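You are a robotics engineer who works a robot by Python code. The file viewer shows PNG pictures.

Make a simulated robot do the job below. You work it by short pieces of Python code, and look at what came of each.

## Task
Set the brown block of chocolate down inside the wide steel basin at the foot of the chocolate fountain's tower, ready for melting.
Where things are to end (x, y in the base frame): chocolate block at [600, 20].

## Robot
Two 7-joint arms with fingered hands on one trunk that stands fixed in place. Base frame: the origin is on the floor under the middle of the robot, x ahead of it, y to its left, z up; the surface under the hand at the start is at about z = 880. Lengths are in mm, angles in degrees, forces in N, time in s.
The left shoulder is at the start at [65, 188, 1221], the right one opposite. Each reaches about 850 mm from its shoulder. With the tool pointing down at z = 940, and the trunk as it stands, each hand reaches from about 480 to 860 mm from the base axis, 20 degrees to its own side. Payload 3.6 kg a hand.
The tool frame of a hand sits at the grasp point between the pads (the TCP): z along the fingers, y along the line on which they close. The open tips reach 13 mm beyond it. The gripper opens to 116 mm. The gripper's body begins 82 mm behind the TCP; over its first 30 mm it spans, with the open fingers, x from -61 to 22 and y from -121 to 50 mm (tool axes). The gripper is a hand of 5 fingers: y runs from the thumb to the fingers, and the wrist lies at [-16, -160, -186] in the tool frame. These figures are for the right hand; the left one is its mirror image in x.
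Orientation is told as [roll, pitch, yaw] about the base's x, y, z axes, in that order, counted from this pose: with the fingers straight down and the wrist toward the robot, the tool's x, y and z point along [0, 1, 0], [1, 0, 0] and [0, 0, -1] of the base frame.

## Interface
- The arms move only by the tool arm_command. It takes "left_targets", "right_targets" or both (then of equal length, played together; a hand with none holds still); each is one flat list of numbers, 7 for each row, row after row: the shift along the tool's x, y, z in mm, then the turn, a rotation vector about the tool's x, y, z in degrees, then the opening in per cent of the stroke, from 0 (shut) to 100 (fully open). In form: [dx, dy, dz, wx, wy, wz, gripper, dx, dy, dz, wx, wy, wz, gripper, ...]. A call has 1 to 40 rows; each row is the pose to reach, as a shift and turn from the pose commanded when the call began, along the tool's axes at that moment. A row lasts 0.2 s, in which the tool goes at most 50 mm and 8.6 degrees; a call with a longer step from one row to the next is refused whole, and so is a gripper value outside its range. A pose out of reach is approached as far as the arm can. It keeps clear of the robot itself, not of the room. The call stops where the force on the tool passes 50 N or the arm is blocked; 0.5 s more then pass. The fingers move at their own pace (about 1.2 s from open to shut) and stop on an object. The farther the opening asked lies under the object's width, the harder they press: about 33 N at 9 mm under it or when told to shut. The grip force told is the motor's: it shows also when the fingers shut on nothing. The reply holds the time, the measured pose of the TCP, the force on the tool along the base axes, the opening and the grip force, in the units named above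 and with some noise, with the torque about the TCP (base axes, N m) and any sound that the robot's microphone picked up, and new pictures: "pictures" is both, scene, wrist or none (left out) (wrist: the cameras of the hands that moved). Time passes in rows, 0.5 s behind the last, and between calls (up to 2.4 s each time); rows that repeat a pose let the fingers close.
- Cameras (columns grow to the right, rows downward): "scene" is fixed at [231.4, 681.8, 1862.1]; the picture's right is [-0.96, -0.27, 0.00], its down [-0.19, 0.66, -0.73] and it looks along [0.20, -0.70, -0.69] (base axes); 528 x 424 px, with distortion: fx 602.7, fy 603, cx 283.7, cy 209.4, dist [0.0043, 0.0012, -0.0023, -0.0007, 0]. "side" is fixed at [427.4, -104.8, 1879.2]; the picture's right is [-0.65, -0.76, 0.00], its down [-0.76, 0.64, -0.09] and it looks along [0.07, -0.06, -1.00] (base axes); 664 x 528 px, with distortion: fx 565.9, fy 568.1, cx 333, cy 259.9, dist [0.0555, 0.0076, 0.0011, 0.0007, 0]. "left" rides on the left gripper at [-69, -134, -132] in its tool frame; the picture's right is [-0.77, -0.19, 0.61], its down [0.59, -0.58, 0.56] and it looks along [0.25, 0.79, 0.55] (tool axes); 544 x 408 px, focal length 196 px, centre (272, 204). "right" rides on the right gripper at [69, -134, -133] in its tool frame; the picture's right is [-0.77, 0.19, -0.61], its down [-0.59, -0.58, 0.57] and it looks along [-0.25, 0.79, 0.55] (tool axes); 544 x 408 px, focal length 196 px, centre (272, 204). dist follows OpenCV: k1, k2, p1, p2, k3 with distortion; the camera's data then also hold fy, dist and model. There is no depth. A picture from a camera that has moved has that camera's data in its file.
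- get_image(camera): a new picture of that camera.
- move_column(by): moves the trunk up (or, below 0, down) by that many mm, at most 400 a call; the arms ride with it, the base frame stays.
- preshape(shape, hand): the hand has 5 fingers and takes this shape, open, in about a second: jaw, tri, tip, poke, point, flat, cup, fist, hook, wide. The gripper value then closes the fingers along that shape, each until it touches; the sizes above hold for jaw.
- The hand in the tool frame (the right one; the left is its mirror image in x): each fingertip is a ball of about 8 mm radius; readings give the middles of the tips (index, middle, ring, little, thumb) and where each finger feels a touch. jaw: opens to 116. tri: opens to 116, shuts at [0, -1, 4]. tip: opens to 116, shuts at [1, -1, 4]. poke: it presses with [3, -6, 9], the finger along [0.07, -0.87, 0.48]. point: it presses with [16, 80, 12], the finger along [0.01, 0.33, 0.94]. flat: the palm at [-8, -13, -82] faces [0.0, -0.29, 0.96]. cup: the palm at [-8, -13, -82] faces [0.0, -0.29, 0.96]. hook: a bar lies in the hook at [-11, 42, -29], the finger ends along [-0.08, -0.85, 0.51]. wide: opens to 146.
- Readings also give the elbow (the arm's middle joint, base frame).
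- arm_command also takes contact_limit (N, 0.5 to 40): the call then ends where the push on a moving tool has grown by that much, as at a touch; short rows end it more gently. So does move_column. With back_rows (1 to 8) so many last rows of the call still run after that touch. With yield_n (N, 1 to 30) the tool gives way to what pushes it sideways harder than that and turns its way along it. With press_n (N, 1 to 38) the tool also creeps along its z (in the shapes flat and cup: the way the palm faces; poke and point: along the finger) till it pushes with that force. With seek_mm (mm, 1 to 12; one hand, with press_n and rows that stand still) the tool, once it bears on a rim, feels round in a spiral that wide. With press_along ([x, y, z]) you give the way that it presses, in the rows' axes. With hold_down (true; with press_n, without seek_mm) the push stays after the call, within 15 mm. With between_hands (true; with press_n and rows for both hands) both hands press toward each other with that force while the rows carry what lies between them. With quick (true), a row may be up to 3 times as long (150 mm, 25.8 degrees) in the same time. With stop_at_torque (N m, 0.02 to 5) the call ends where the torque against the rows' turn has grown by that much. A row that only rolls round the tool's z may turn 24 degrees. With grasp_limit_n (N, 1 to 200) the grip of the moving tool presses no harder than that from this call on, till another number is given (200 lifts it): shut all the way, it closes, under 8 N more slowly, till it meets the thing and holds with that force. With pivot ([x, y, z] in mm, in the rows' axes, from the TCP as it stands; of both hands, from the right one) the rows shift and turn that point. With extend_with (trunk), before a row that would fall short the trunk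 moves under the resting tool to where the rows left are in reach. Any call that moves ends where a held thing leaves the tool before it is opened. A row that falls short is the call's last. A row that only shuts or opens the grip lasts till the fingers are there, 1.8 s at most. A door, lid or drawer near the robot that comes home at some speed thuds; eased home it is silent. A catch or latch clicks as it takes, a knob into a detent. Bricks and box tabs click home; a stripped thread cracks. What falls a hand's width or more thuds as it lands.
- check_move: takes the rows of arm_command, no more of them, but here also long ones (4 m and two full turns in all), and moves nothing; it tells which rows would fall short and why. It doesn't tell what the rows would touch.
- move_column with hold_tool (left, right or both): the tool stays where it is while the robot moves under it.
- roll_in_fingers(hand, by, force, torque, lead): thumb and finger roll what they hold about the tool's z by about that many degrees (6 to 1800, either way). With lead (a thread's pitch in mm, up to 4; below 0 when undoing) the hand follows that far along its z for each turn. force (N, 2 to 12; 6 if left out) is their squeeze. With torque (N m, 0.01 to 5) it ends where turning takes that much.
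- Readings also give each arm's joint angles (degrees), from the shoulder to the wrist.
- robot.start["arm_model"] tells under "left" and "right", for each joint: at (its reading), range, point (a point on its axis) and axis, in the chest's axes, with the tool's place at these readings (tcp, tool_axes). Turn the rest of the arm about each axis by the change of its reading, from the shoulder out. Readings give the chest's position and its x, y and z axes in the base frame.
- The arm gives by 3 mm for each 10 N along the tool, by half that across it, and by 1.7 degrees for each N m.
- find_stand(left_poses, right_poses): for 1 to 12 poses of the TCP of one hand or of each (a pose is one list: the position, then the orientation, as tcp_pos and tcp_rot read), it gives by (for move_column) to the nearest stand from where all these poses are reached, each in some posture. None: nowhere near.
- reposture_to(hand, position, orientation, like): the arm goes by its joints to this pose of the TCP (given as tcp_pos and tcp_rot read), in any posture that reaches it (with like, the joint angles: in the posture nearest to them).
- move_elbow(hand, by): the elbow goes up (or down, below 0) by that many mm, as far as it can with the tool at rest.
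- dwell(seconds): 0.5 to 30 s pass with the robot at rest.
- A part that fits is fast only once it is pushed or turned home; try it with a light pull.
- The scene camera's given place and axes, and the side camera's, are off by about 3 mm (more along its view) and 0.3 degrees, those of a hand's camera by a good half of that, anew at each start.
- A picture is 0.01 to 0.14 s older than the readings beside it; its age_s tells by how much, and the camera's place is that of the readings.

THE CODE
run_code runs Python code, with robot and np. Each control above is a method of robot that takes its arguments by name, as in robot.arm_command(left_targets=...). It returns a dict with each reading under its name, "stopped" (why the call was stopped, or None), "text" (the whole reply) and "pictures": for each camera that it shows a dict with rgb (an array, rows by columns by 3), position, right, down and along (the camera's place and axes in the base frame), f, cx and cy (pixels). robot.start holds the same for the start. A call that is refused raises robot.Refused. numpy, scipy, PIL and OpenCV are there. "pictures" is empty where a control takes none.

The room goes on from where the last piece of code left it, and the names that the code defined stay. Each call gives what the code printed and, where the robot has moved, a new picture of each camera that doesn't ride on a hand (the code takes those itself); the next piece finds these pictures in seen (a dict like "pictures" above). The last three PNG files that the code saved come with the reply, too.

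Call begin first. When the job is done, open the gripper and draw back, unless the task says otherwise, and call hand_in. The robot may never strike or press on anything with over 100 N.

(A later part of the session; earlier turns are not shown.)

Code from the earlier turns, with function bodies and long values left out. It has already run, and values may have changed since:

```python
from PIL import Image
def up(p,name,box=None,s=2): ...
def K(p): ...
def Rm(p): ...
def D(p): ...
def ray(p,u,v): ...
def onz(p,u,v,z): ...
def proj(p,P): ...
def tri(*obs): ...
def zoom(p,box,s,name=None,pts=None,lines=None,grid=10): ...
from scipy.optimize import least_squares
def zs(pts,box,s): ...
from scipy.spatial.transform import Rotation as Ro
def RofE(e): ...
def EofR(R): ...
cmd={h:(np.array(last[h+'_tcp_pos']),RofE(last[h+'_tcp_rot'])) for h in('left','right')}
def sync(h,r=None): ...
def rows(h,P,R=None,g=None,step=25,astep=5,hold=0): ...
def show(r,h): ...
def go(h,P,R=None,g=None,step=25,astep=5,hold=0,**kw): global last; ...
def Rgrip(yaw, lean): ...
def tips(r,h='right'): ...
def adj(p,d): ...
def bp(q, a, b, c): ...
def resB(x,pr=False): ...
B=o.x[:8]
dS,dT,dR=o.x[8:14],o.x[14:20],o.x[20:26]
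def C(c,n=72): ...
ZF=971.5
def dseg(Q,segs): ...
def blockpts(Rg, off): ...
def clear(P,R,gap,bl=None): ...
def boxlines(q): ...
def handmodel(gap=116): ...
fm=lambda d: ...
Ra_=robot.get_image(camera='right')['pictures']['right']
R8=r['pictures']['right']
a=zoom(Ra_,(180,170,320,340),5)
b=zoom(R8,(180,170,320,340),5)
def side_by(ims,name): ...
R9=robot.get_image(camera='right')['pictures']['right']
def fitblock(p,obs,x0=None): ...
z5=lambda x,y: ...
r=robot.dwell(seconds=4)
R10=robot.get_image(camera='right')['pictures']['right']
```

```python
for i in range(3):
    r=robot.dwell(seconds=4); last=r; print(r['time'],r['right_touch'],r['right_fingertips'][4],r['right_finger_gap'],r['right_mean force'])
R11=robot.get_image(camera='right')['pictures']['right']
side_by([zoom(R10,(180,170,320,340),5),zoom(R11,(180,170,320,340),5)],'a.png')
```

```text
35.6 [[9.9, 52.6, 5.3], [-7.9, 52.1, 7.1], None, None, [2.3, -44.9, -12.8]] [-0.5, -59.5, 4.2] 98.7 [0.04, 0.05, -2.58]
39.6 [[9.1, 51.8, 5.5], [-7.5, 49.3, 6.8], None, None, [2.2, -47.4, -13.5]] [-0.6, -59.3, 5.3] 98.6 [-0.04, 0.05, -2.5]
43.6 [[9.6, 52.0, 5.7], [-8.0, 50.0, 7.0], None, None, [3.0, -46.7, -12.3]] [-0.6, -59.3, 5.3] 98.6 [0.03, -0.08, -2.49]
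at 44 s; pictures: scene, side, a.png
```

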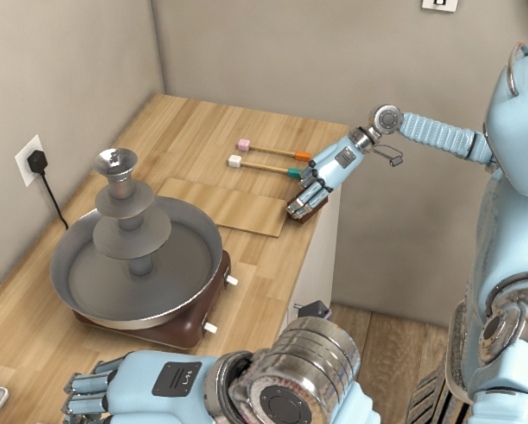

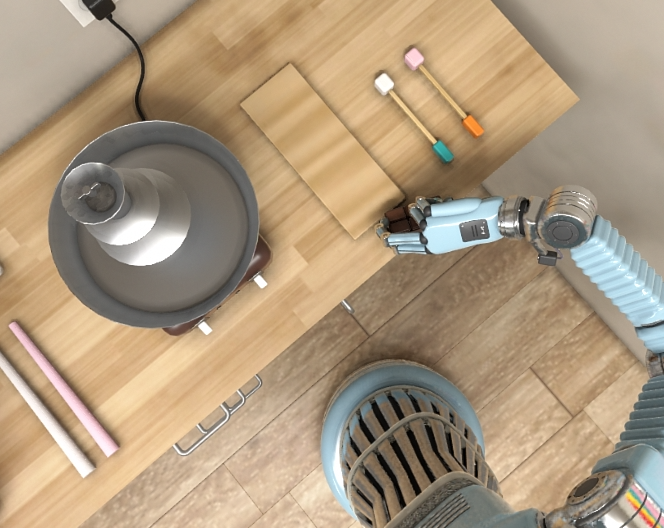

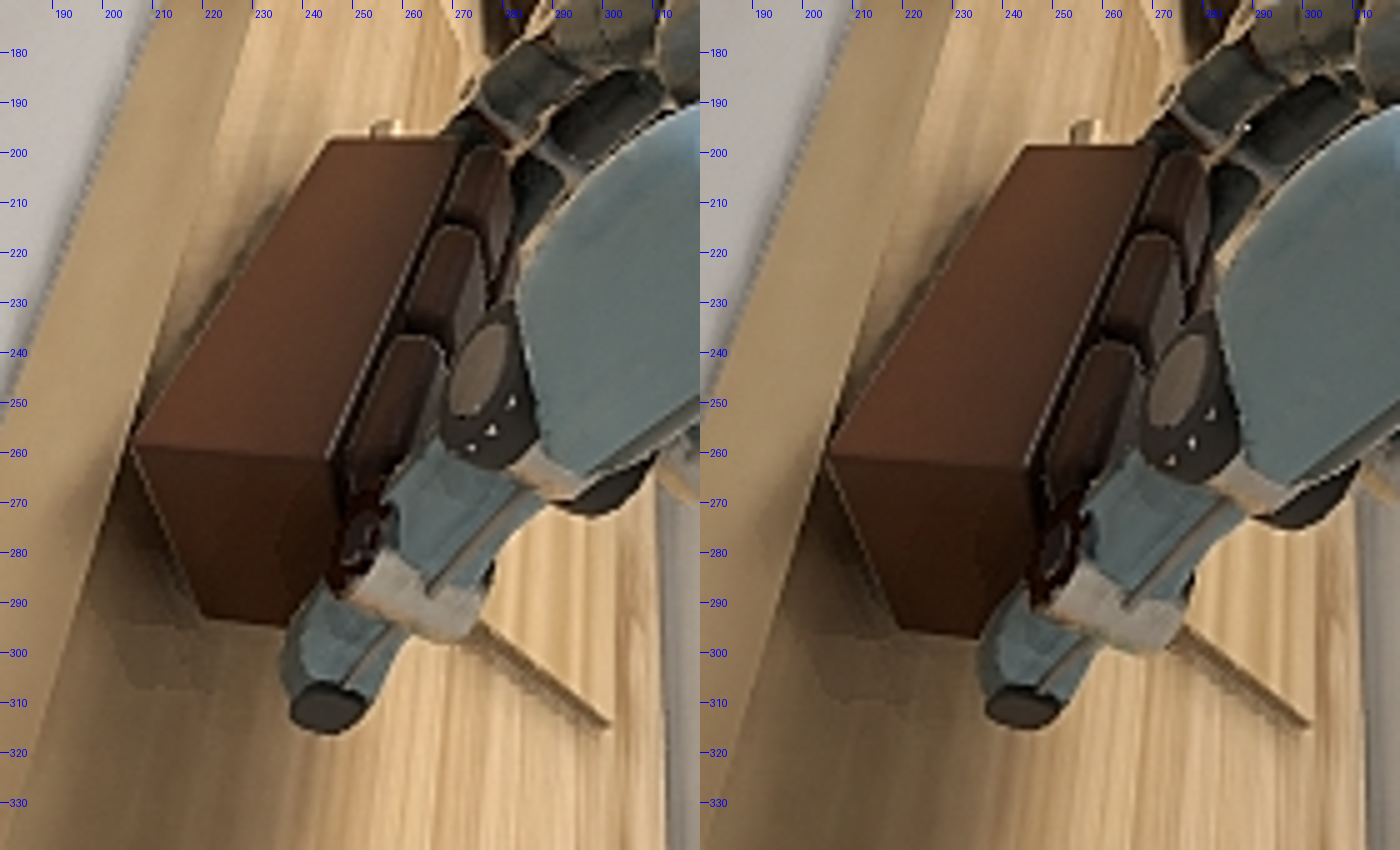

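```python
Rp=Rgrip(93,39)
path=[([485,-295,975],Rgrip(74,36)),([515,-220,1070],Rgrip(82,38)),([540,-60,1085],Rp)]
for P,Rq in path:
    print(robot.check_move(right_targets=rows('right',P,Rq,step=999,astep=999))['text'].split('\n')[0], fm(clear(np.array(P,float),Rq,98)))
for P in ([570,18.5,1085],[598,18.5,1045],[606,18.5,1000]):
    print(robot.check_move(right_targets=rows('right',P,Rp,step=999,astep=999))['text'].split('\n')[0], fm(clear(np.array(P,float),Rp,98)))
for P,Rq in path:
    r=go('right',P,Rq,step=14,astep=2,pictures='wrist')
    if r['stopped']: break
R12=r['pictures']['right']
side_by([zoom(R11,(180,170,320,340),5),zoom(R12,(180,170,320,340),5)],'a.png'); up(R12,'b.png',s=2)
```

```text
every row is in reach {'wall': (152.8, 'mid1'), 'tower': (252.6, 'mid1')}
every row is in reach {'wall': (99.4, 'mid2'), 'tower': (173.1, 'mid2')}
every row is in reach {'wall': (52.6, 'idx2'), 'tower': (82.2, 'mid2')}
every row is in reach {'wall': (51.4, 'idx2'), 'tower': (63.5, 'mid2')}
every row is in reach {'wall': (27.9, 'idx2'), 'tower': (28.7, 'ring1')}
every row is in reach {'wall': (6.2, 'idx1'), 'tower': (15.2, 'lit0')}
stopped: None | {'tcp_pos': [483.6, -296.6, 975.4], 'tcp_rot': [-36.0, -0.1, 74.3], 'force': [0.9, 1.1, -2.2], 'torque': [-0.01, 0.0, 0.02], 'finger_gap': 98.6, 'grasp_force': 14.9, 'shape': 'tri', 'fingertips': [[9.3, 55.4, 6.0], [-9.5, 53.7, 4.8], [-26.1, -24.0, -65.3], [-38.6, -27.5, -72.2], [-0.6, -59.3, 5.3]], 'touch': [[9.0, 52.2, 6.3], [-8.2, 49.6, 7.0], None, None, [3.4, -46.3, -13.4]], 'joint angles': [3.4, 57.4, 12.9, 110.7, 93.8, -62.3, -80.6], 'elbow': [72.1, -456.3, 1050.2]}
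  other: {'time': 45.1, "right joints allow a turn about the tool's z of": [80.0, -240.0], 'trunk travel left (down, up)': [-405.0, 357.0], 'chest position': [22.7, 0.4, 1213.9]}
stopped: None | {'tcp_pos': [512.8, -220.7, 1069.0], 'tcp_rot': [-38.0, -0.1, 82.0], 'force': [0.3, -0.4, -1.9], 'torque': [0.01, 0.02, 0.0], 'finger_gap': 98.3, 'grasp_force': 15.1, 'shape': 'tri', 'fingertips': [[9.7, 55.9, 5.8], [-9.5, 53.7, 4.8], [-26.1, -24.0, -65.3], [-38.6, -27.5, -72.2], [-0.6, -59.3, 5.3]], 'touch': [[10.5, 52.1, 6.7], [-8.1, 48.7, 5.7], None, None, [3.3, -46.2, -13.4]], 'joint angles': [23.0, 61.5, 4.8, 112.9, 95.1, -67.0, -69.5], 'elbow': [155.0, -459.5, 1087.3]}
  other: {'time': 47.4, "right joints allow a turn about the tool's z of": [90.0, -240.0], 'trunk travel left (down, up)': [-405.0, 357.0], 'chest position': [22.6, 0.4, 1213.9]}
stopped: None | {'tcp_pos': [538.8, -61.2, 1084.5], 'tcp_rot': [-39.0, 0.2, 93.4], 'force': [0.4, -0.1, -2.3], 'torque': [0.01, -0.04, -0.01], 'finger_gap': 97.9, 'grasp_force': 14.8, 'shape': 'tri', 'fingertips': [[9.7, 55.9, 5.8], [-9.5, 53.7, 4.8], [-26.1, -24.0, -65.3], [-38.6, -27.5, -72.2], [-0.2, -58.1, 6.4]], 'touch': [[9.2, 50.6, 6.2], [-8.5, 48.6, 5.9], None, None, [3.0, -46.9, -12.9]], 'joint angles': [45.5, 49.0, -16.5, 111.3, 84.8, -67.0, -61.2], 'elbow': [262.5, -390.5, 1084.2]}
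  other: {'time': 50.4, "right joints allow a turn about the tool's z of": [90.0, -250.0], 'trunk travel left (down, up)': [-405.0, 357.0], 'chest position': [22.7, 0.6, 1213.9]}
at 50 s; pictures: scene, side, a.png, b.png
```

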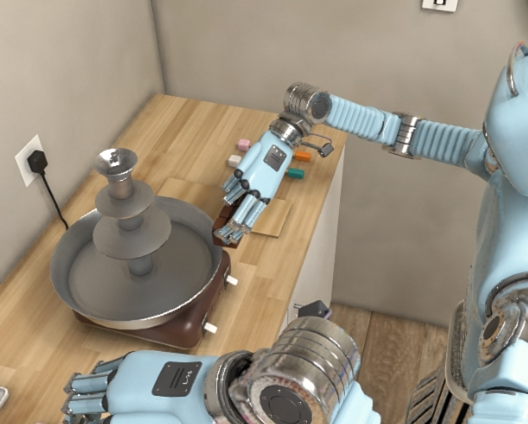

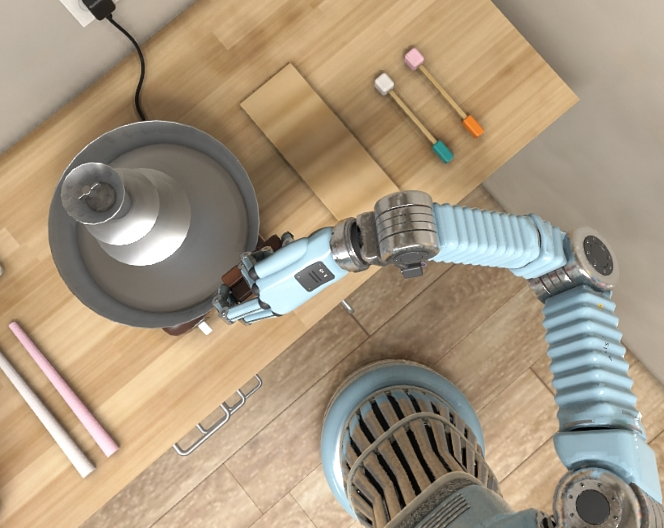

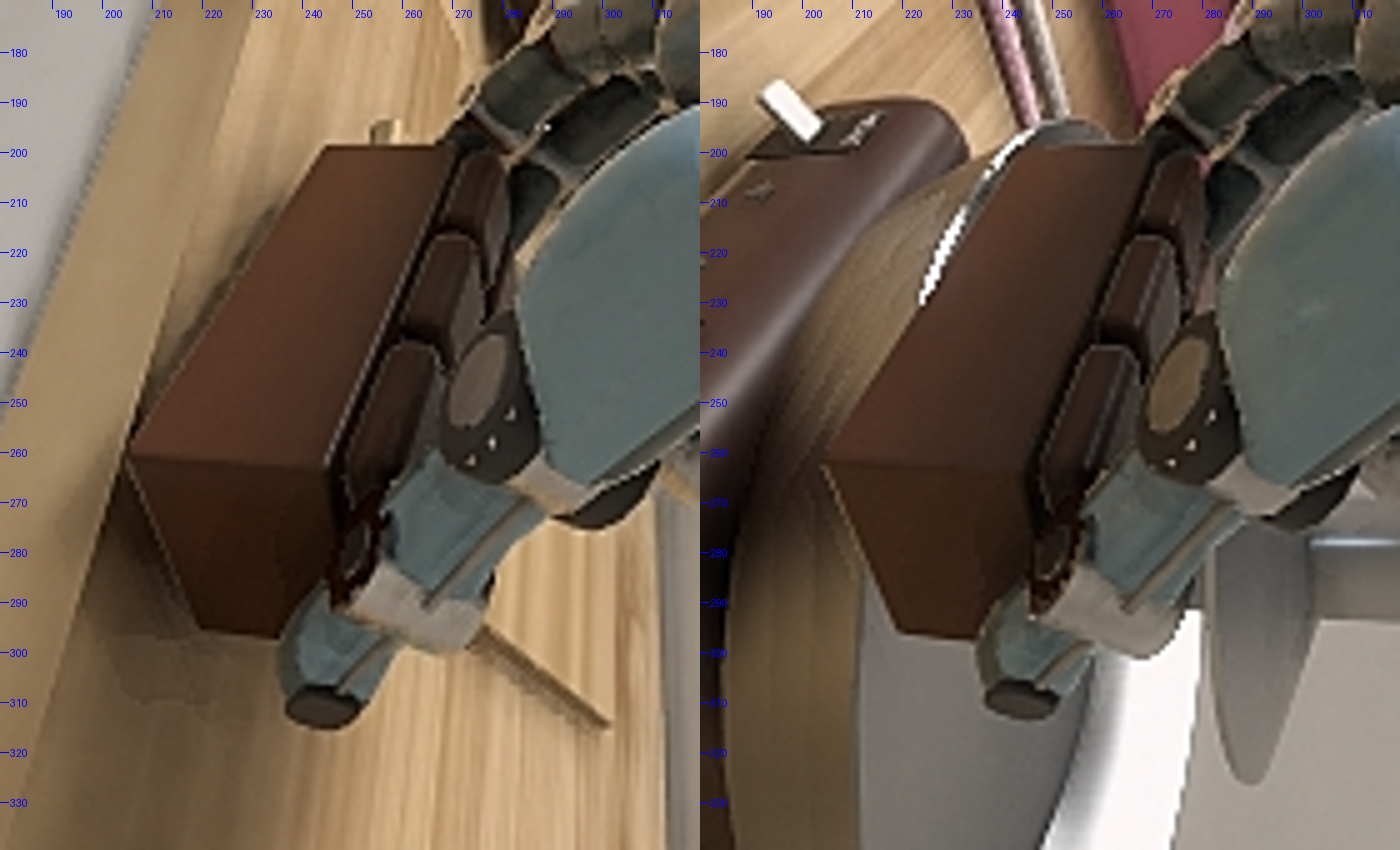

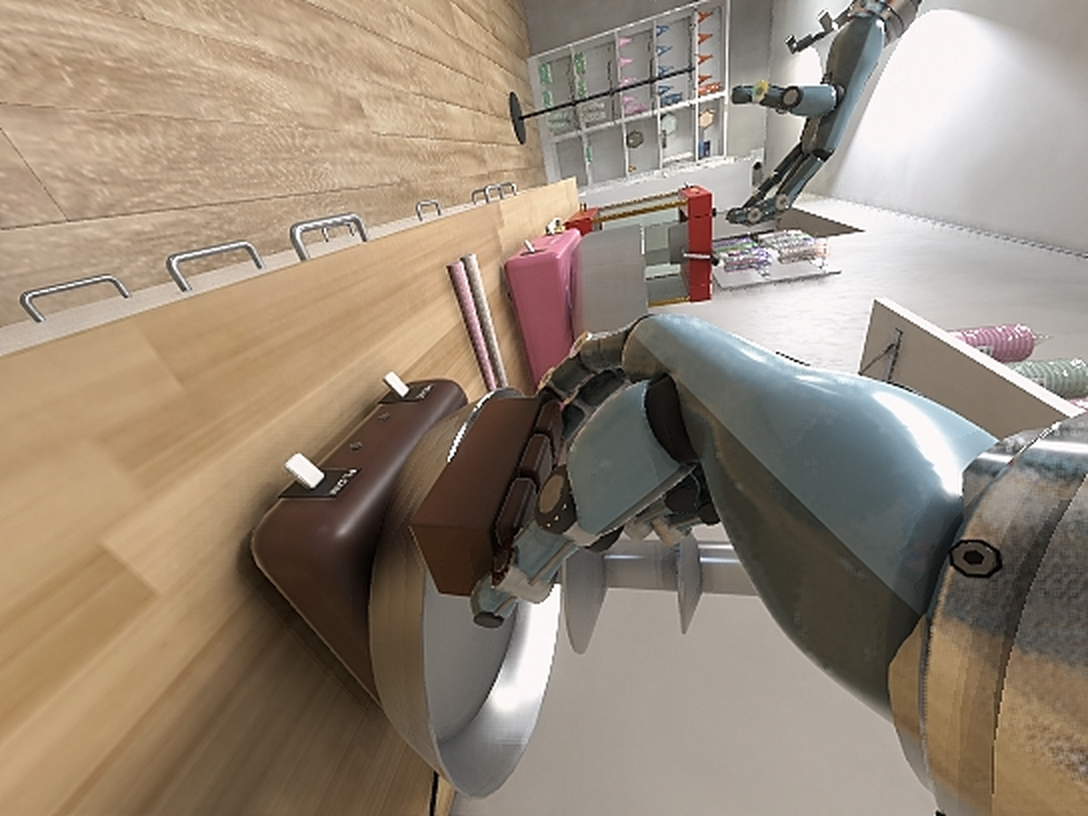

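```python
Pt,Rt=np.array(r['right_tcp_pos']),RofE(r['right_tcp_rot'])
xb,e=fitblock(R12,[((-1,1,0),z5(321,146)),((-1,-1,0),z5(122,462)),((-1,-1,1),z5(325,468)),((1,-1,0),z5(200,632)),((-1,1,1),z5(450,143))],np.r_[540,-60,1050,0,0,90.])
print(xb,e,'rel',xb[:3]-Pt)
Rb=Ro.from_euler('xyz',xb[3:],degrees=True).as_matrix()
loc=np.array([[b*49,a*22.5,z] for a in(-1,1) for b in np.linspace(-1,1,7) for z in(0,8,16,24,33,41)])
bl=(xb[:3]+loc@Rb.T-Pt)@Rt
r=go('right',[572,17,1080],Rp,step=12,hold=1,pictures='wrist')
R13=r['pictures']['right']
circ2={'rim':[704.5,18.5,1016,159],'floor':[704.5,18.5,971.5,136],'t1':[704.5,18.5,1073,70],'t2':[704.5,18.5,1154,50]}
Ls=[C(c) for c in circ2.values()]
zoom(adj(R13,dR),(120,140,400,408),4,'a.png',lines=Ls,grid=20)
for lean in (36,39,42):
  Rq=Rgrip(93,lean); zb=(bl@Rq.T)[:,2].min(); print(lean,'lowest',zb,'centre',(bl@Rq.T)[loc[:,2]==0].mean(0))
  for dz in (0,15,30,45,60):
    best=max(((min(v[0] for v in clear(np.array([x,18,ZF-zb+dz]),Rq,98,bl).values()),x) for x in range(575,625)))
    print('  ',dz,best[1],fm(clear(np.array([best[1],18,ZF-zb+dz]),Rq,98,bl)))
```

```text
[ 536.54  -59.19 1046.11    3.62    0.74   89.57] 0.6799570702585243 rel [ -2.26   2.01 -38.39]
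stopped: None | {'tcp_pos': [570.9, 17.2, 1079.1], 'tcp_rot': [-39.0, 0.2, 93.3], 'force': [-0.2, -0.7, -2.4], 'torque': [0.0, 0.0, 0.02], 'finger_gap': 97.9, 'grasp_force': 14.9, 'shape': 'tri', 'fingertips': [[9.7, 55.9, 5.8], [-9.5, 53.7, 4.8], [-26.1, -24.0, -65.3], [-38.6, -27.5, -72.2], [0.4, -58.9, 5.5]], 'touch': [[10.5, 51.3, 6.0], [-8.4, 49.0, 6.1], None, None, [3.2, -46.6, -12.4]], 'joint angles': [54.7, 39.1, -25.7, 103.6, 75.5, -64.7, -56.8], 'elbow': [303.8, -333.7, 1089.4]}
  other: {'time': 52.6, "right joints allow a turn about the tool's z of": [80.0, -170.0], 'trunk travel left (down, up)': [-405.0, 357.0], 'chest position': [23.8, 1.2, 1213.8]}
36 lowest -41.44463878790739 centre [ -4.26   2.05 -38.22]
   0 609 {'wall': (17.4, 'idx1'), 'tower': (6.2, 'lit1'), 'bw': (5.4, ''), 'bt': (50.7, '')}
   15 609 {'wall': (25.4, 'idx1'), 'tower': (12.4, 'lit1'), 'bw': (12.2, ''), 'bt': (45.1, '')}
   30 607 {'wall': (33.2, 'idx2'), 'tower': (17.6, 'ring1'), 'bw': (17.5, ''), 'bt': (30.5, '')}
   45 600 {'wall': (37.8, 'idx2'), 'tower': (32.0, 'ring1'), 'bw': (18.6, ''), 'bt': (19.1, '')}
   60 589 {'wall': (44.4, 'idx2'), 'tower': (44.6, 'mid2'), 'bw': (22.1, ''), 'bt': (22.7, '')}
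39 lowest -40.2680188431199 centre [ -2.26   2.16 -38.38]
   0 611 {'wall': (16.9, 'idx1'), 'tower': (7.4, 'lit1'), 'bw': (7.5, ''), 'bt': (48.7, '')}
   15 610 {'wall': (24.4, 'idx1'), 'tower': (13.5, 'lit1'), 'bw': (13.5, ''), 'bt': (45.1, '')}
   30 608 {'wall': (32.8, 'idx2'), 'tower': (18.3, 'ring1'), 'bw': (18.8, ''), 'bt': (30.4, '')}
   45 600 {'wall': (37.2, 'idx2'), 'tower': (33.0, 'ring1'), 'bw': (19.1, ''), 'bt': (19.1, '')}
   60 590 {'wall': (43.8, 'idx2'), 'tower': (43.8, 'mid2'), 'bw': (21.1, ''), 'bt': (21.7, '')}
42 lowest -38.981027057679086 centre [ -0.25   2.27 -38.44]
   0 612 {'wall': (15.2, 'idx1'), 'tower': (9.6, 'lit0'), 'bw': (9.6, ''), 'bt': (47.8, '')}
   15 611 {'wall': (23.5, 'idx1'), 'tower': (14.7, 'lit1'), 'bw': (14.8, ''), 'bt': (45.2, '')}
   30 608 {'wall': (31.3, 'idx2'), 'tower': (19.8, 'ring1'), 'bw': (19.3, ''), 'bt': (30.5, '')}
   45 600 {'wall': (36.5, 'idx2'), 'tower': (34.0, 'ring1'), 'bw': (19.6, ''), 'bt': (19.3, '')}
   60 591 {'wall': (43.1, 'idx2'), 'tower': (43.0, 'mid2'), 'bw': (20.7, ''), 'bt': (20.8, '')}
at 53 s; pictures: scene, side, a.png
```

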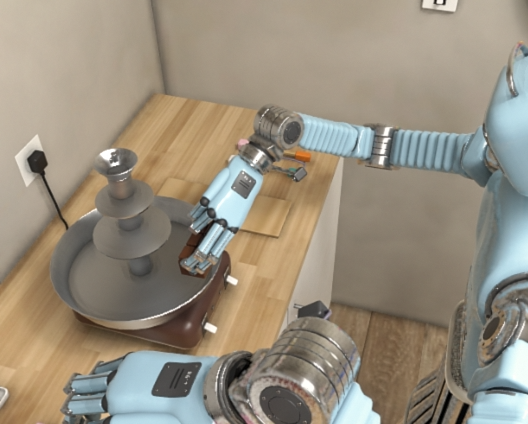

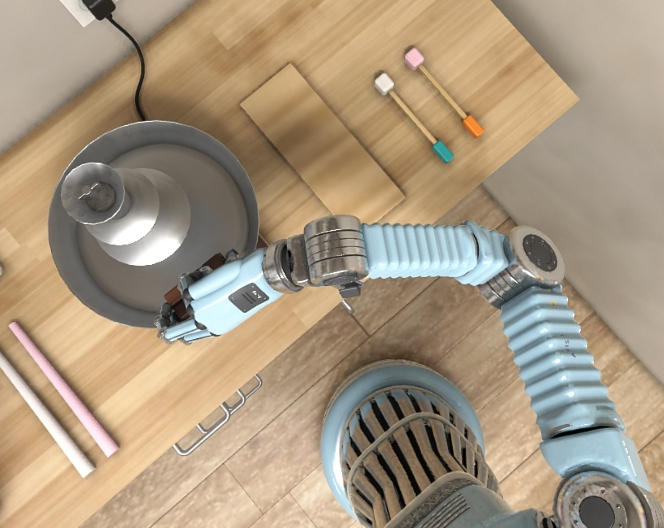

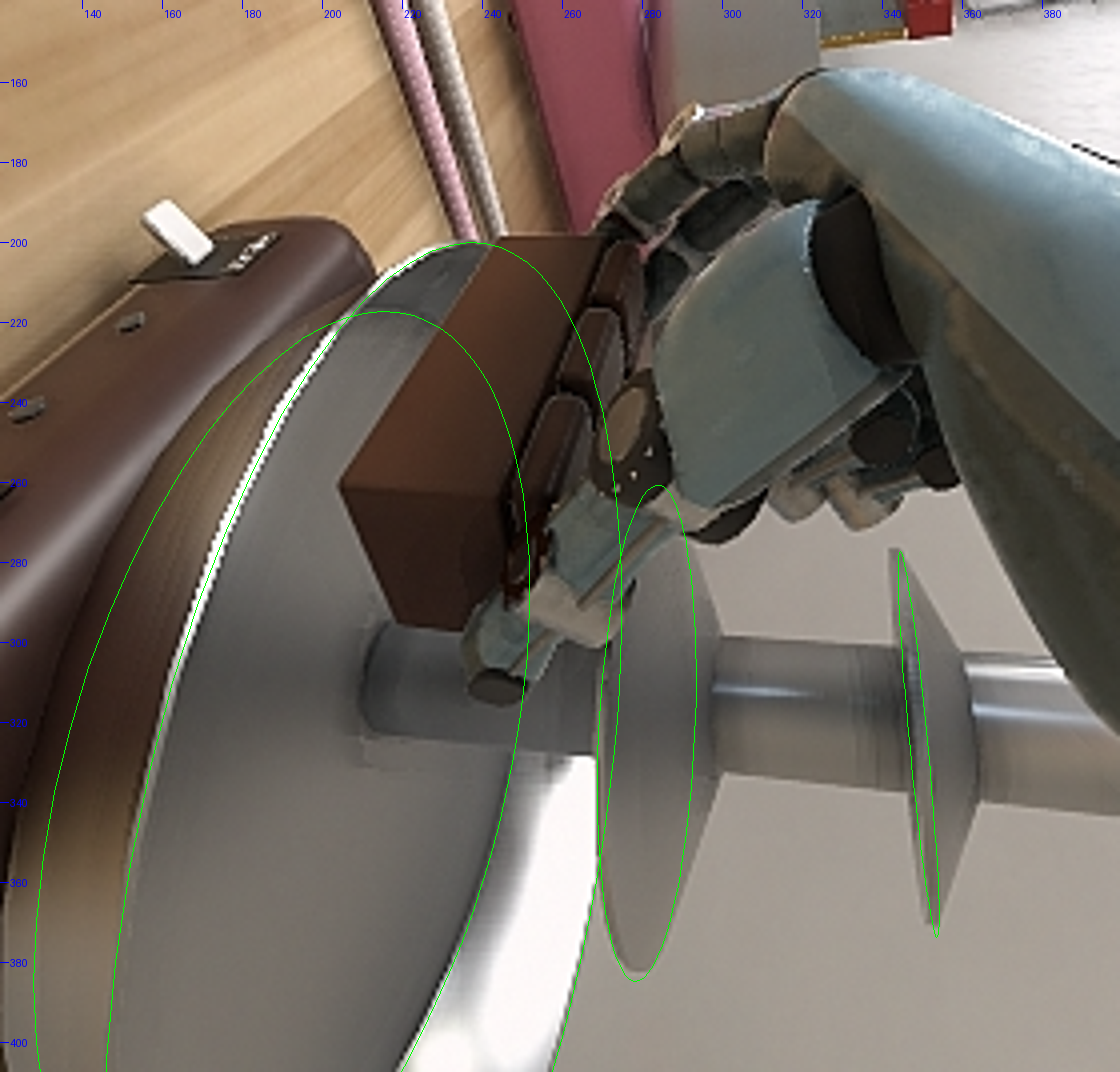

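```python
Rp=Rgrip(93.2,42)
off=np.array([0.8,-0.3,0.5])
for P in ([589,16.5,1072],[600,16.5,1055],[606,16.5,1040],[607.5,16.5,1022]):
    r=go('right',np.array(P)+off,Rp,step=4,astep=1,contact_limit=3,pictures='wrist')
    print(fm(clear(np.array(r['right_tcp_pos']),RofE(r['right_tcp_rot']),98,bl)))
    if r['stopped']: break
R14=r['pictures']['right']
zoom(adj(R14,dR),(150,130,430,398),4,'a.png',lines=Ls[:3],grid=20)
S3=robot.get_image(camera='scene')['pictures']['scene']; T3=robot.get_image(camera='side')['pictures']['side']
side_by([zoom(S3,(80,150,260,340),4,grid=20),zoom(T3,(90,170,290,360),4,grid=20)],'b.png')
```

```text
stopped: None | {'tcp_pos': [588.0, 13.8, 1071.7], 'tcp_rot': [-41.8, -0.1, 93.3], 'force': [-0.5, -0.1, -1.4], 'torque': [-0.01, 0.0, -0.02], 'finger_gap': 97.8, 'grasp_force': 15.6, 'shape': 'tri', 'fingertips': [[9.7, 55.9, 5.8], [-9.5, 53.7, 4.8], [-26.1, -24.0, -65.3], [-38.6, -27.5, -72.2], [0.4, -58.9, 5.5]], 'touch': [[9.6, 51.5, 6.5], [-9.0, 49.0, 6.3], None, None, [3.5, -47.4, -12.5]], 'joint angles': [53.9, 38.3, -25.9, 101.1, 74.9, -61.9, -61.5], 'elbow': [305.5, -330.7, 1082.1]}
  other: {'time': 54.1, "right joints allow a turn about the tool's z of": [70.0, -170.0], 'trunk travel left (down, up)': [-405.0, 357.0], 'chest position': [23.9, 1.1, 1213.8]}
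{'wall': (43.6, 'idx2'), 'tower': (44.1, 'mid2'), 'bw': (20.0, ''), 'bt': (23.8, '')}
stopped: None | {'tcp_pos': [598.1, 15.6, 1055.6], 'tcp_rot': [-41.8, -0.2, 93.3], 'force': [-0.8, -0.8, -2.1], 'torque': [-0.04, -0.02, 0.02], 'finger_gap': 97.1, 'grasp_force': 14.6, 'shape': 'tri', 'fingertips': [[10.8, 56.0, 5.4], [-9.5, 53.7, 4.8], [-26.1, -24.0, -65.3], [-38.6, -27.5, -72.2], [0.4, -58.9, 5.5]], 'touch': [[10.5, 50.1, 5.5], [-8.4, 49.4, 6.9], None, None, [3.0, -47.5, -12.3]], 'joint angles': [53.2, 37.2, -26.6, 98.1, 75.0, -60.3, -64.6], 'elbow': [304.6, -324.9, 1079.8]}
  other: {'time': 55.8, "right joints allow a turn about the tool's z of": [70.0, -160.0], 'trunk travel left (down, up)': [-405.0, 357.0], 'chest position': [23.7, 1.1, 1213.8]}
{'wall': (36.0, 'idx2'), 'tower': (35.7, 'ring1'), 'bw': (17.8, ''), 'bt': (20.4, '')}
stopped: None | {'tcp_pos': [603.8, 15.5, 1041.7], 'tcp_rot': [-41.9, -0.1, 93.2], 'force': [0.6, -0.3, -1.6], 'torque': [-0.01, -0.02, 0.02], 'finger_gap': 97.1, 'grasp_force': 14.9, 'shape': 'tri', 'fingertips': [[10.8, 56.0, 5.4], [-9.5, 53.7, 4.8], [-26.1, -24.0, -65.3], [-38.6, -27.5, -72.2], [0.4, -58.9, 5.5]], 'touch': [[10.0, 51.5, 5.3], [-9.3, 49.7, 5.9], None, None, [1.9, -46.4, -13.5]], 'joint angles': [52.5, 36.4, -27.3, 96.0, 74.9, -59.0, -67.0], 'elbow': [301.3, -324.7, 1070.1]}
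  other: {'time': 57.3, "right joints allow a turn about the tool's z of": [70.0, -160.0], 'trunk travel left (down, up)': [-405.0, 357.0], 'chest position': [23.8, 1.1, 1213.8]}
{'wall': (30.2, 'idx2'), 'tower': (24.3, 'ring1'), 'bw': (16.1, ''), 'bt': (30.1, '')}
stopped: None | {'tcp_pos': [605.3, 14.7, 1022.2], 'tcp_rot': [-41.8, 0.0, 93.3], 'force': [-0.3, -0.7, -2.6], 'torque': [0.01, 0.0, 0.01], 'finger_gap': 97.1, 'grasp_force': 14.5, 'shape': 'tri', 'fingertips': [[10.8, 56.0, 5.4], [-9.5, 53.7, 4.8], [-26.1, -24.0, -65.3], [-38.6, -27.5, -72.2], [0.4, -58.9, 5.5]], 'touch': [[10.0, 51.2, 5.2], [-8.9, 49.2, 6.6], None, None, [3.6, -45.7, -12.1]], 'joint angles': [50.7, 35.8, -27.9, 95.4, 74.5, -57.5, -68.8], 'elbow': [295.3, -325.7, 1064.7]}
  other: {'time': 58.8, "right joints allow a turn about the tool's z of": [70.0, -170.0], 'trunk travel left (down, up)': [-405.0, 357.0], 'chest position': [23.8, 1.0, 1213.8]}
{'wall': (18.3, 'idx1'), 'tower': (18.1, 'lit1'), 'bw': (8.1, ''), 'bt': (49.0, '')}
at 59 s; pictures: scene, side, a.png, b.png
```

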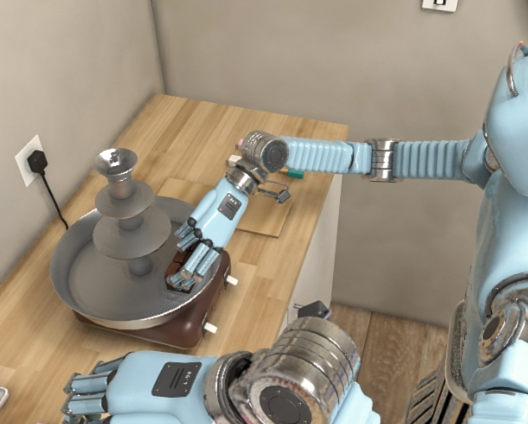

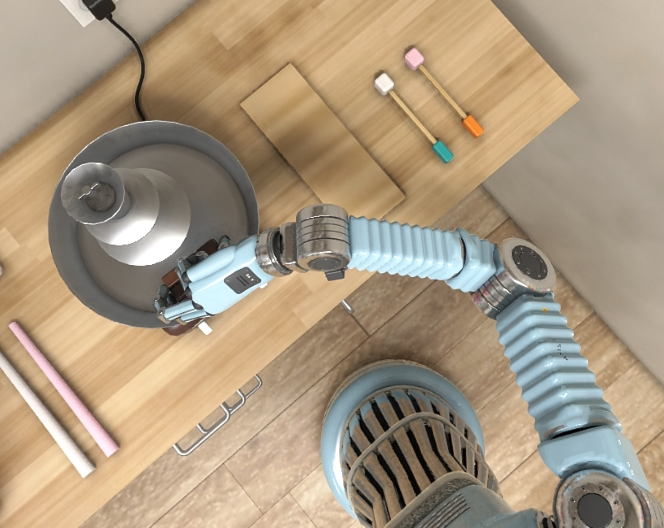

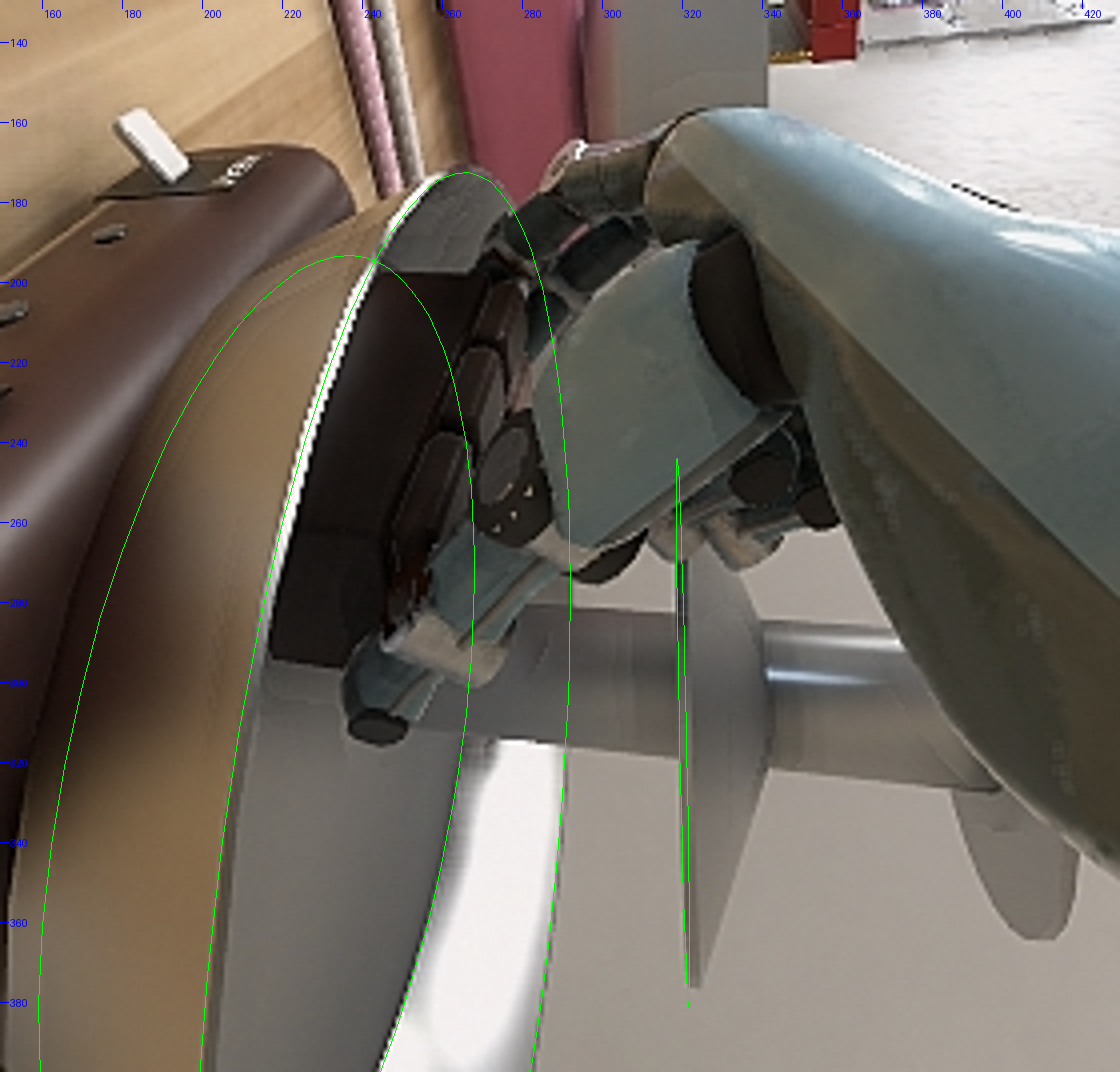

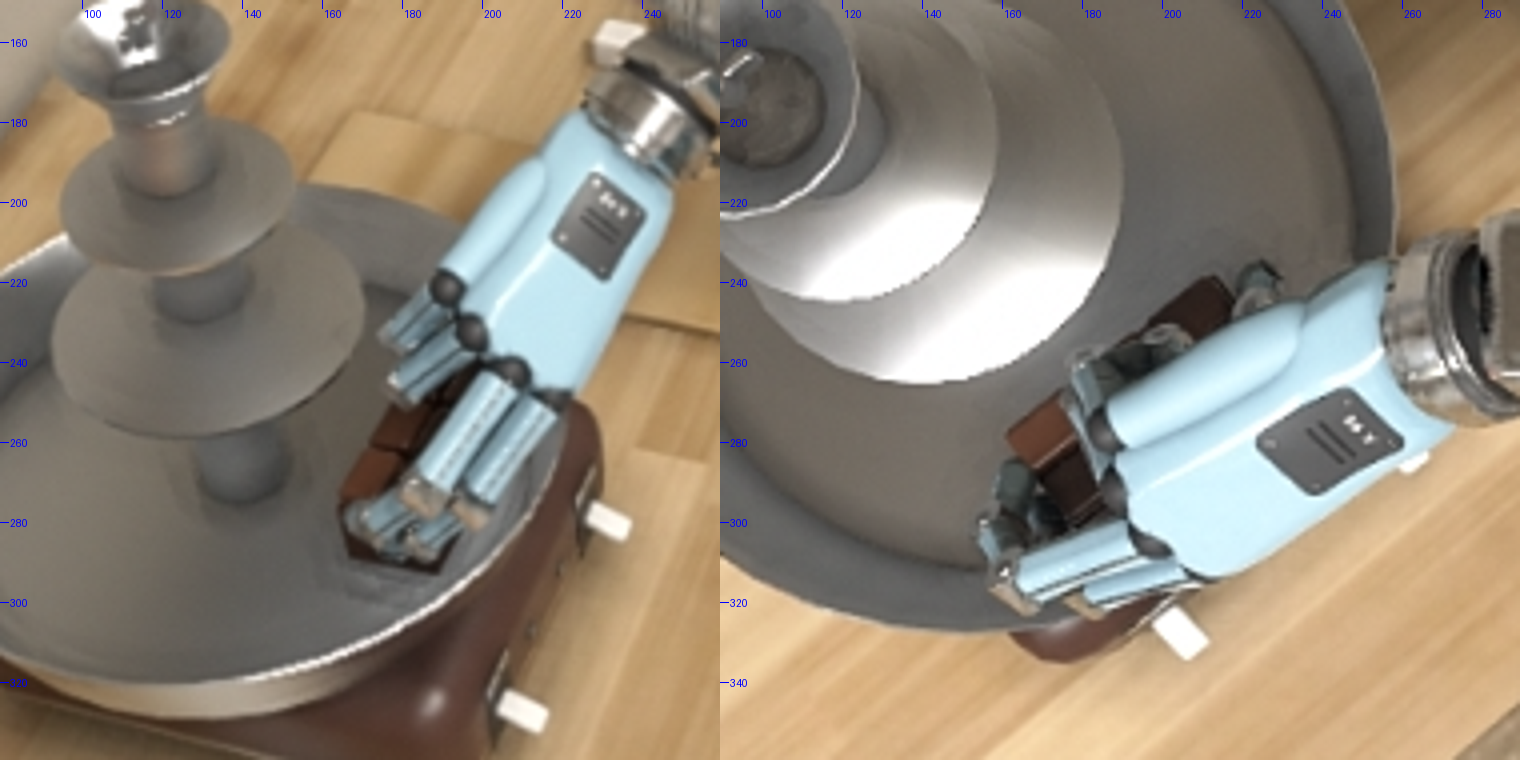

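```python
P=cmd['right'][0]+[2.0,1.8,-4]
r=go('right',P,step=2,contact_limit=3)
r=go('right',P+[0,0,-20],step=1.2,contact_limit=2.5,pictures='wrist')
r=robot.dwell(seconds=1); last=r; show(r,'right')
R15=robot.get_image(camera='right')['pictures']['right']
zoom(adj(R15,dR),(150,130,430,398),4,'a.png',grid=20)
S3=robot.get_image(camera='scene')['pictures']['scene']; T3=robot.get_image(camera='side')['pictures']['side']
side_by([zoom(S3,(80,150,260,340),4,grid=20),zoom(T3,(90,170,290,360),4,grid=20)],'b.png')
```

```text
stopped: None | {'tcp_pos': [607.3, 18.0, 1019.5], 'tcp_rot': [-41.8, -0.1, 93.3], 'force': [-0.6, 0.3, -2.5], 'torque': [0.01, -0.01, 0.02], 'finger_gap': 97.1, 'grasp_force': 14.9, 'shape': 'tri', 'fingertips': [[10.8, 56.0, 5.4], [-9.5, 53.7, 4.8], [-26.1, -24.0, -65.3], [-38.6, -27.5, -72.2], [0.4, -58.9, 5.5]], 'touch': [[9.4, 50.3, 5.5], [-9.5, 49.6, 6.0], None, None, [3.0, -47.0, -12.0]], 'joint angles': [50.8, 35.3, -28.2, 94.5, 74.4, -57.1, -69.3], 'elbow': [295.4, -320.1, 1064.9]}
  other: {'time': 59.7, "right joints allow a turn about the tool's z of": [70.0, -160.0], 'trunk travel left (down, up)': [-405.0, 357.0], 'chest position': [23.8, 0.9, 1213.8]}
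!! resync time: 62.6
left_tcp_pos: [440.1, 431.0, 1269.5]
left_tcp_rot: [0.0, 0.0, 0.0]
left_force: [-0.4, 0.1, 0.6]
left_torque: [0.01, 0.03, -0.02]
left_finger_gap: 116.1
left_grasp_force: 0.1
left_shape: jaw
left_fingertips: [[-9.5, 66.0, 5.1], [10.1, 65.7, 5.7], [28.7, 65.9, 0.5], [43.3, 65.9, -19.7], [-0.6, -66.9, 4.0]]
left_joint angles: [26.4, 85.6, 33.6, 103.1, 82.7, -98.3, 16.0]
left_elbow: [118.9,
stopped: stopped in row 12 (right hand): the force on the tool changed by as much as was asked; the commanded pose now lies on the row's line, as far along as the tool got | {'tcp_pos': [607.4, 17.7, 1007.9], 'tcp_rot': [-42.1, 0.0, 93.3], 'force': [0.5, -0.3, -1.2], 'torque': [-0.07, -0.02, 0.0], 'finger_gap': 97.1, 'grasp_force': 14.8, 'shape': 'tri', 'fingertips': [[10.8, 56.0, 5.4], [-9.5, 53.7, 4.8], [-26.1, -24.0, -65.3], [-38.6, -27.5, -72.2], [-1.3, -58.7, 5.8]], 'touch': [[9.4, 51.6, 4.7], [-9.4, 49.2, 5.6], None, None, [2.7, -47.0, -13.2]], 'joint angles': [49.9, 35.0, -28.7, 94.2, 73.9, -56.2, -70.2], 'elbow': [293.5, -321.7, 1058.0]}
  other: {'time': 62.6, "right joints allow a turn about the tool's z of": [60.0, -170.0], 'trunk travel left (down, up)': [-406.0, 356.0], 'chest position': [23.7, 1.0, 1213.8], 'stopped in row 12 (right hand)': "the force on the tool changed by as much as was asked; the commanded pose now lies on the row's line, as far along as the tool got"}
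stopped: None | {'tcp_pos': [607.8, 17.7, 1008.7], 'tcp_rot': [-42.1, 0.1, 93.3], 'force': [-0.5, -1.1, 1.2], 'mean force': [-0.06, -0.3, -0.54], 'torque': [-0.22, -0.01, 0.0], 'finger_gap': 97.6, 'grasp_force': 15.1, 'shape': 'tri', 'fingertips': [[8.9, 58.4, 5.7], [-9.8, 55.0, 5.6], [-26.1, -24.0, -65.3], [-38.6, -27.5, -72.2], [-0.1, -61.0, 4.8]], 'touch': [[9.0, 53.4, 5.2], [-9.0, 50.3, 5.3], None, None, [4.1, -46.0, -12.8]], 'joint angles': [50.0, 35.0, -28.7, 94.0, 74.0, -56.3, -70.3], 'elbow': [293.5, -321.7, 1058.0]}
  other: {'time': 63.6, 'trunk travel left (down, up)': [-406.0, 356.0], 'chest position': [23.5, 0.7, 1213.8]}
at 64 s; pictures: scene, side, a.png, b.png
```

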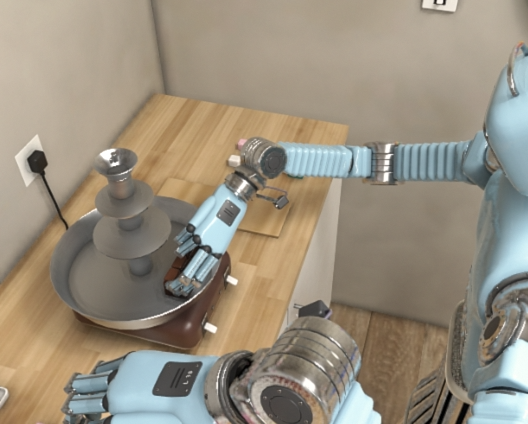

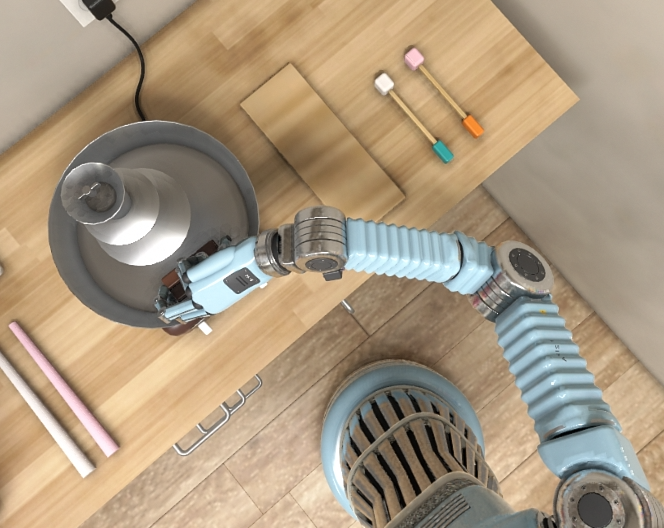

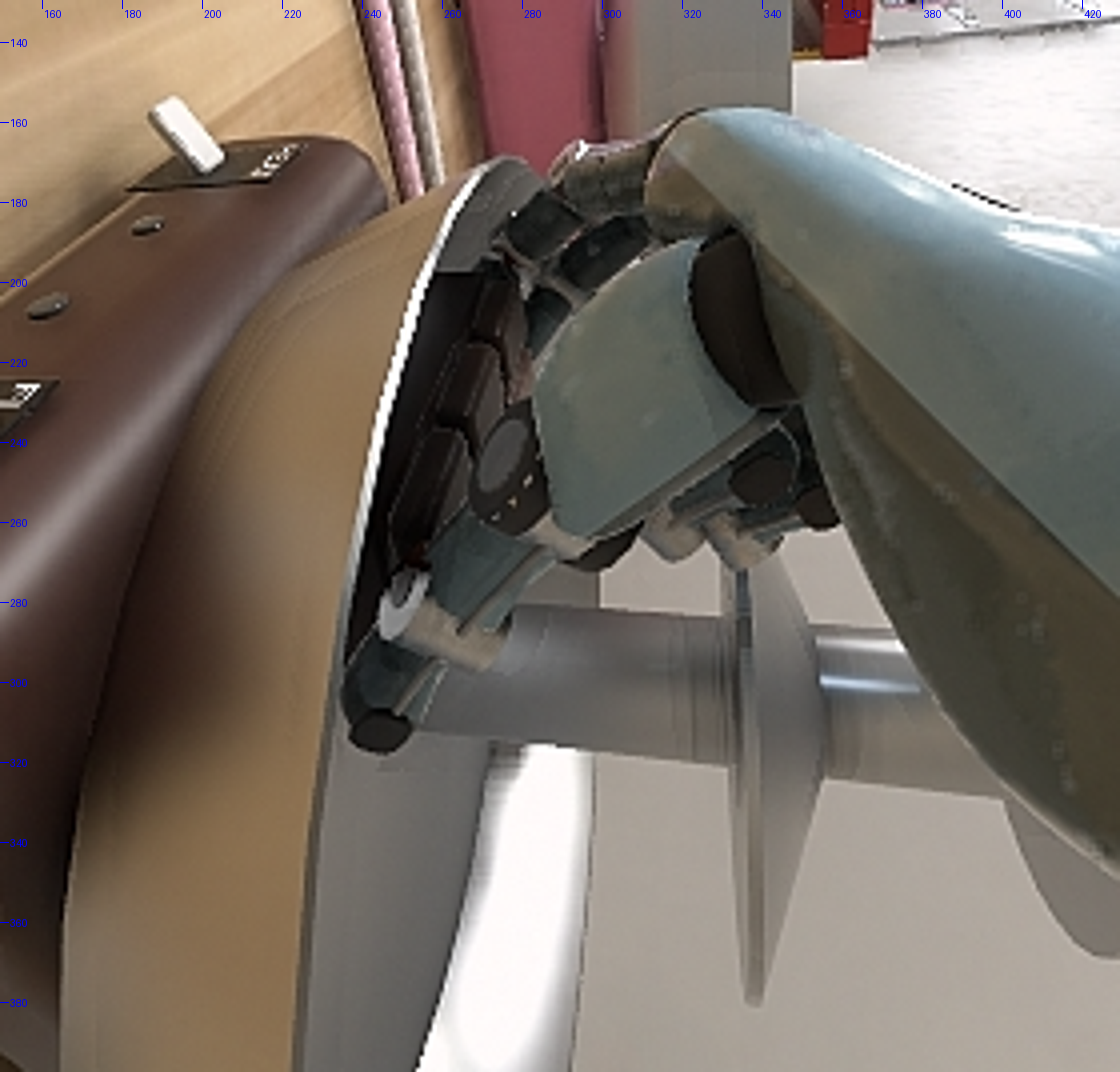

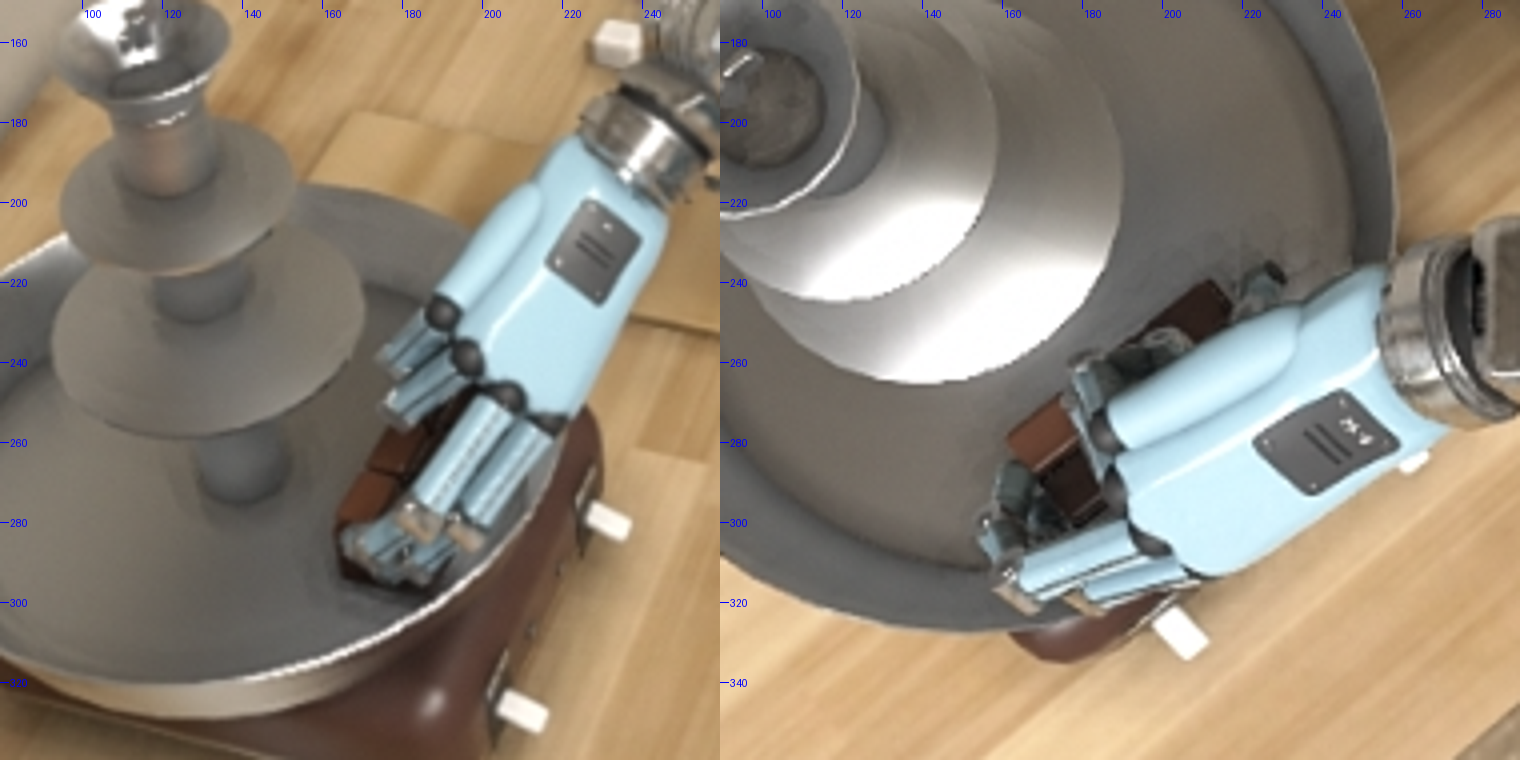

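```python
sync('right')
r=go('right',cmd['right'][0]+[0,0,-1.5],step=0.75,hold=3)
r=go('right',cmd['right'][0],g=55,hold=2,grasp_limit_n=5)
r=go('right',cmd['right'][0],g=100,hold=3,pictures='wrist')
R16=r['pictures']['right']
zoom(R16,(150,130,430,398),4,'a.png',grid=20)
S3=robot.get_image(camera='scene')['pictures']['scene']; T3=robot.get_image(camera='side')['pictures']['side']
side_by([zoom(S3,(80,150,260,340),4,grid=20),zoom(T3,(90,170,290,360),4,grid=20)],'b.png')
for P in ([607,18,1007],[606,18,1022],[602,18,1040],[592,18,1060],[570,18,1090]): print(P,fm(clear(np.array(P,float),Rp,116)))
```

```text
stopped: None | {'tcp_pos': [608.4, 17.9, 1007.1], 'tcp_rot': [-42.1, 0.1, 93.2], 'force': [-1.5, 1.5, 0.3], 'mean force': [-0.62, 0.63, 0.49], 'torque': [-0.12, 0.0, -0.01], 'finger_gap': 97.2, 'grasp_force': 14.6, 'shape': 'tri', 'fingertips': [[9.2, 56.8, 4.4], [-9.7, 53.8, 4.8], [-26.1, -24.0, -65.3], [-38.6, -27.5, -72.2], [-0.3, -58.5, 6.4]], 'touch': [[9.0, 51.3, 5.7], [-8.8, 49.5, 4.7], None, None, [2.9, -46.5, -12.3]], 'joint angles': [49.9, 35.0, -28.7, 94.1, 73.9, -56.3, -70.2], 'elbow': [293.5, -321.7, 1058.0]}
  other: {'time': 64.8, "right joints allow a turn about the tool's z of": [60.0, -170.0], 'trunk travel left (down, up)': [-406.0, 356.0], 'chest position': [23.4, 1.2, 1213.8]}
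stopped: None | {'tcp_pos': [608.5, 17.7, 1007.0], 'tcp_rot': [-42.0, 0.1, 93.2], 'force': [-0.5, 0.0, 0.5], 'mean force': [-0.46, 0.48, 0.68], 'torque': [-0.11, -0.01, -0.02], 'finger_gap': 97.6, 'grasp_force': 6.0, 'shape': 'tri', 'fingertips': [[10.7, 56.9, 4.7], [-9.4, 55.2, 5.3], [-26.1, -24.0, -65.3], [-38.6, -27.5, -72.2], [-1.3, -57.2, 5.9]], 'touch': [[9.4, 51.2, 4.9], [-7.6, 48.7, 6.4], None, None, [3.4, -47.2, -12.6]], 'joint angles': [49.9, 35.0, -28.7, 94.0, 73.9, -56.3, -70.3], 'elbow': [293.5, -321.7, 1058.0]}
  other: {'time': 65.9, "right joints allow a turn about the tool's z of": [60.0, -170.0], 'trunk travel left (down, up)': [-406.0, 356.0], 'chest position': [23.5, 1.2, 1213.8]}
stopped: None | {'tcp_pos': [607.8, 17.1, 1005.9], 'tcp_rot': [-41.9, -0.1, 93.3], 'force': [-0.2, -0.5, -0.2], 'mean force': [0.16, 0.02, 0.13], 'torque': [-0.02, -0.02, 0.01], 'finger_gap': 116.1, 'grasp_force': 0.1, 'shape': 'tri', 'fingertips': [[9.5, 65.2, 3.9], [-9.1, 66.8, 5.1], [-26.4, -26.4, -50.9], [-36.8, -28.7, -60.1], [0.5, -66.6, 4.3]], 'joint angles': [49.7, 34.9, -28.6, 93.8, 74.2, -56.1, -70.7], 'elbow': [292.7, -320.8, 1055.7]}
  other: {'time': 67.8, "right joints allow a turn about the tool's z of": [60.0, -170.0], 'trunk travel left (down, up)': [-406.0, 356.0], 'chest position': [23.6, 1.0, 1213.8]}
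[607, 18, 1007] {'wall': (7.5, 'idx1'), 'tower': (14.9, 'lit0')}
[606, 18, 1022] {'wall': (14.9, 'idx1'), 'tower': (17.6, 'lit1')}
[602, 18, 1040] {'wall': (24.0, 'idx2'), 'tower': (25.4, 'ring1')}
[592, 18, 1060] {'wall': (32.2, 'idx2'), 'tower': (43.1, 'ring1')}
[570, 18, 1090] {'wall': (56.0, 'idx2'), 'tower': (67.9, 'thumb0')}
at 68 s; pictures: scene, side, a.png, b.png
```

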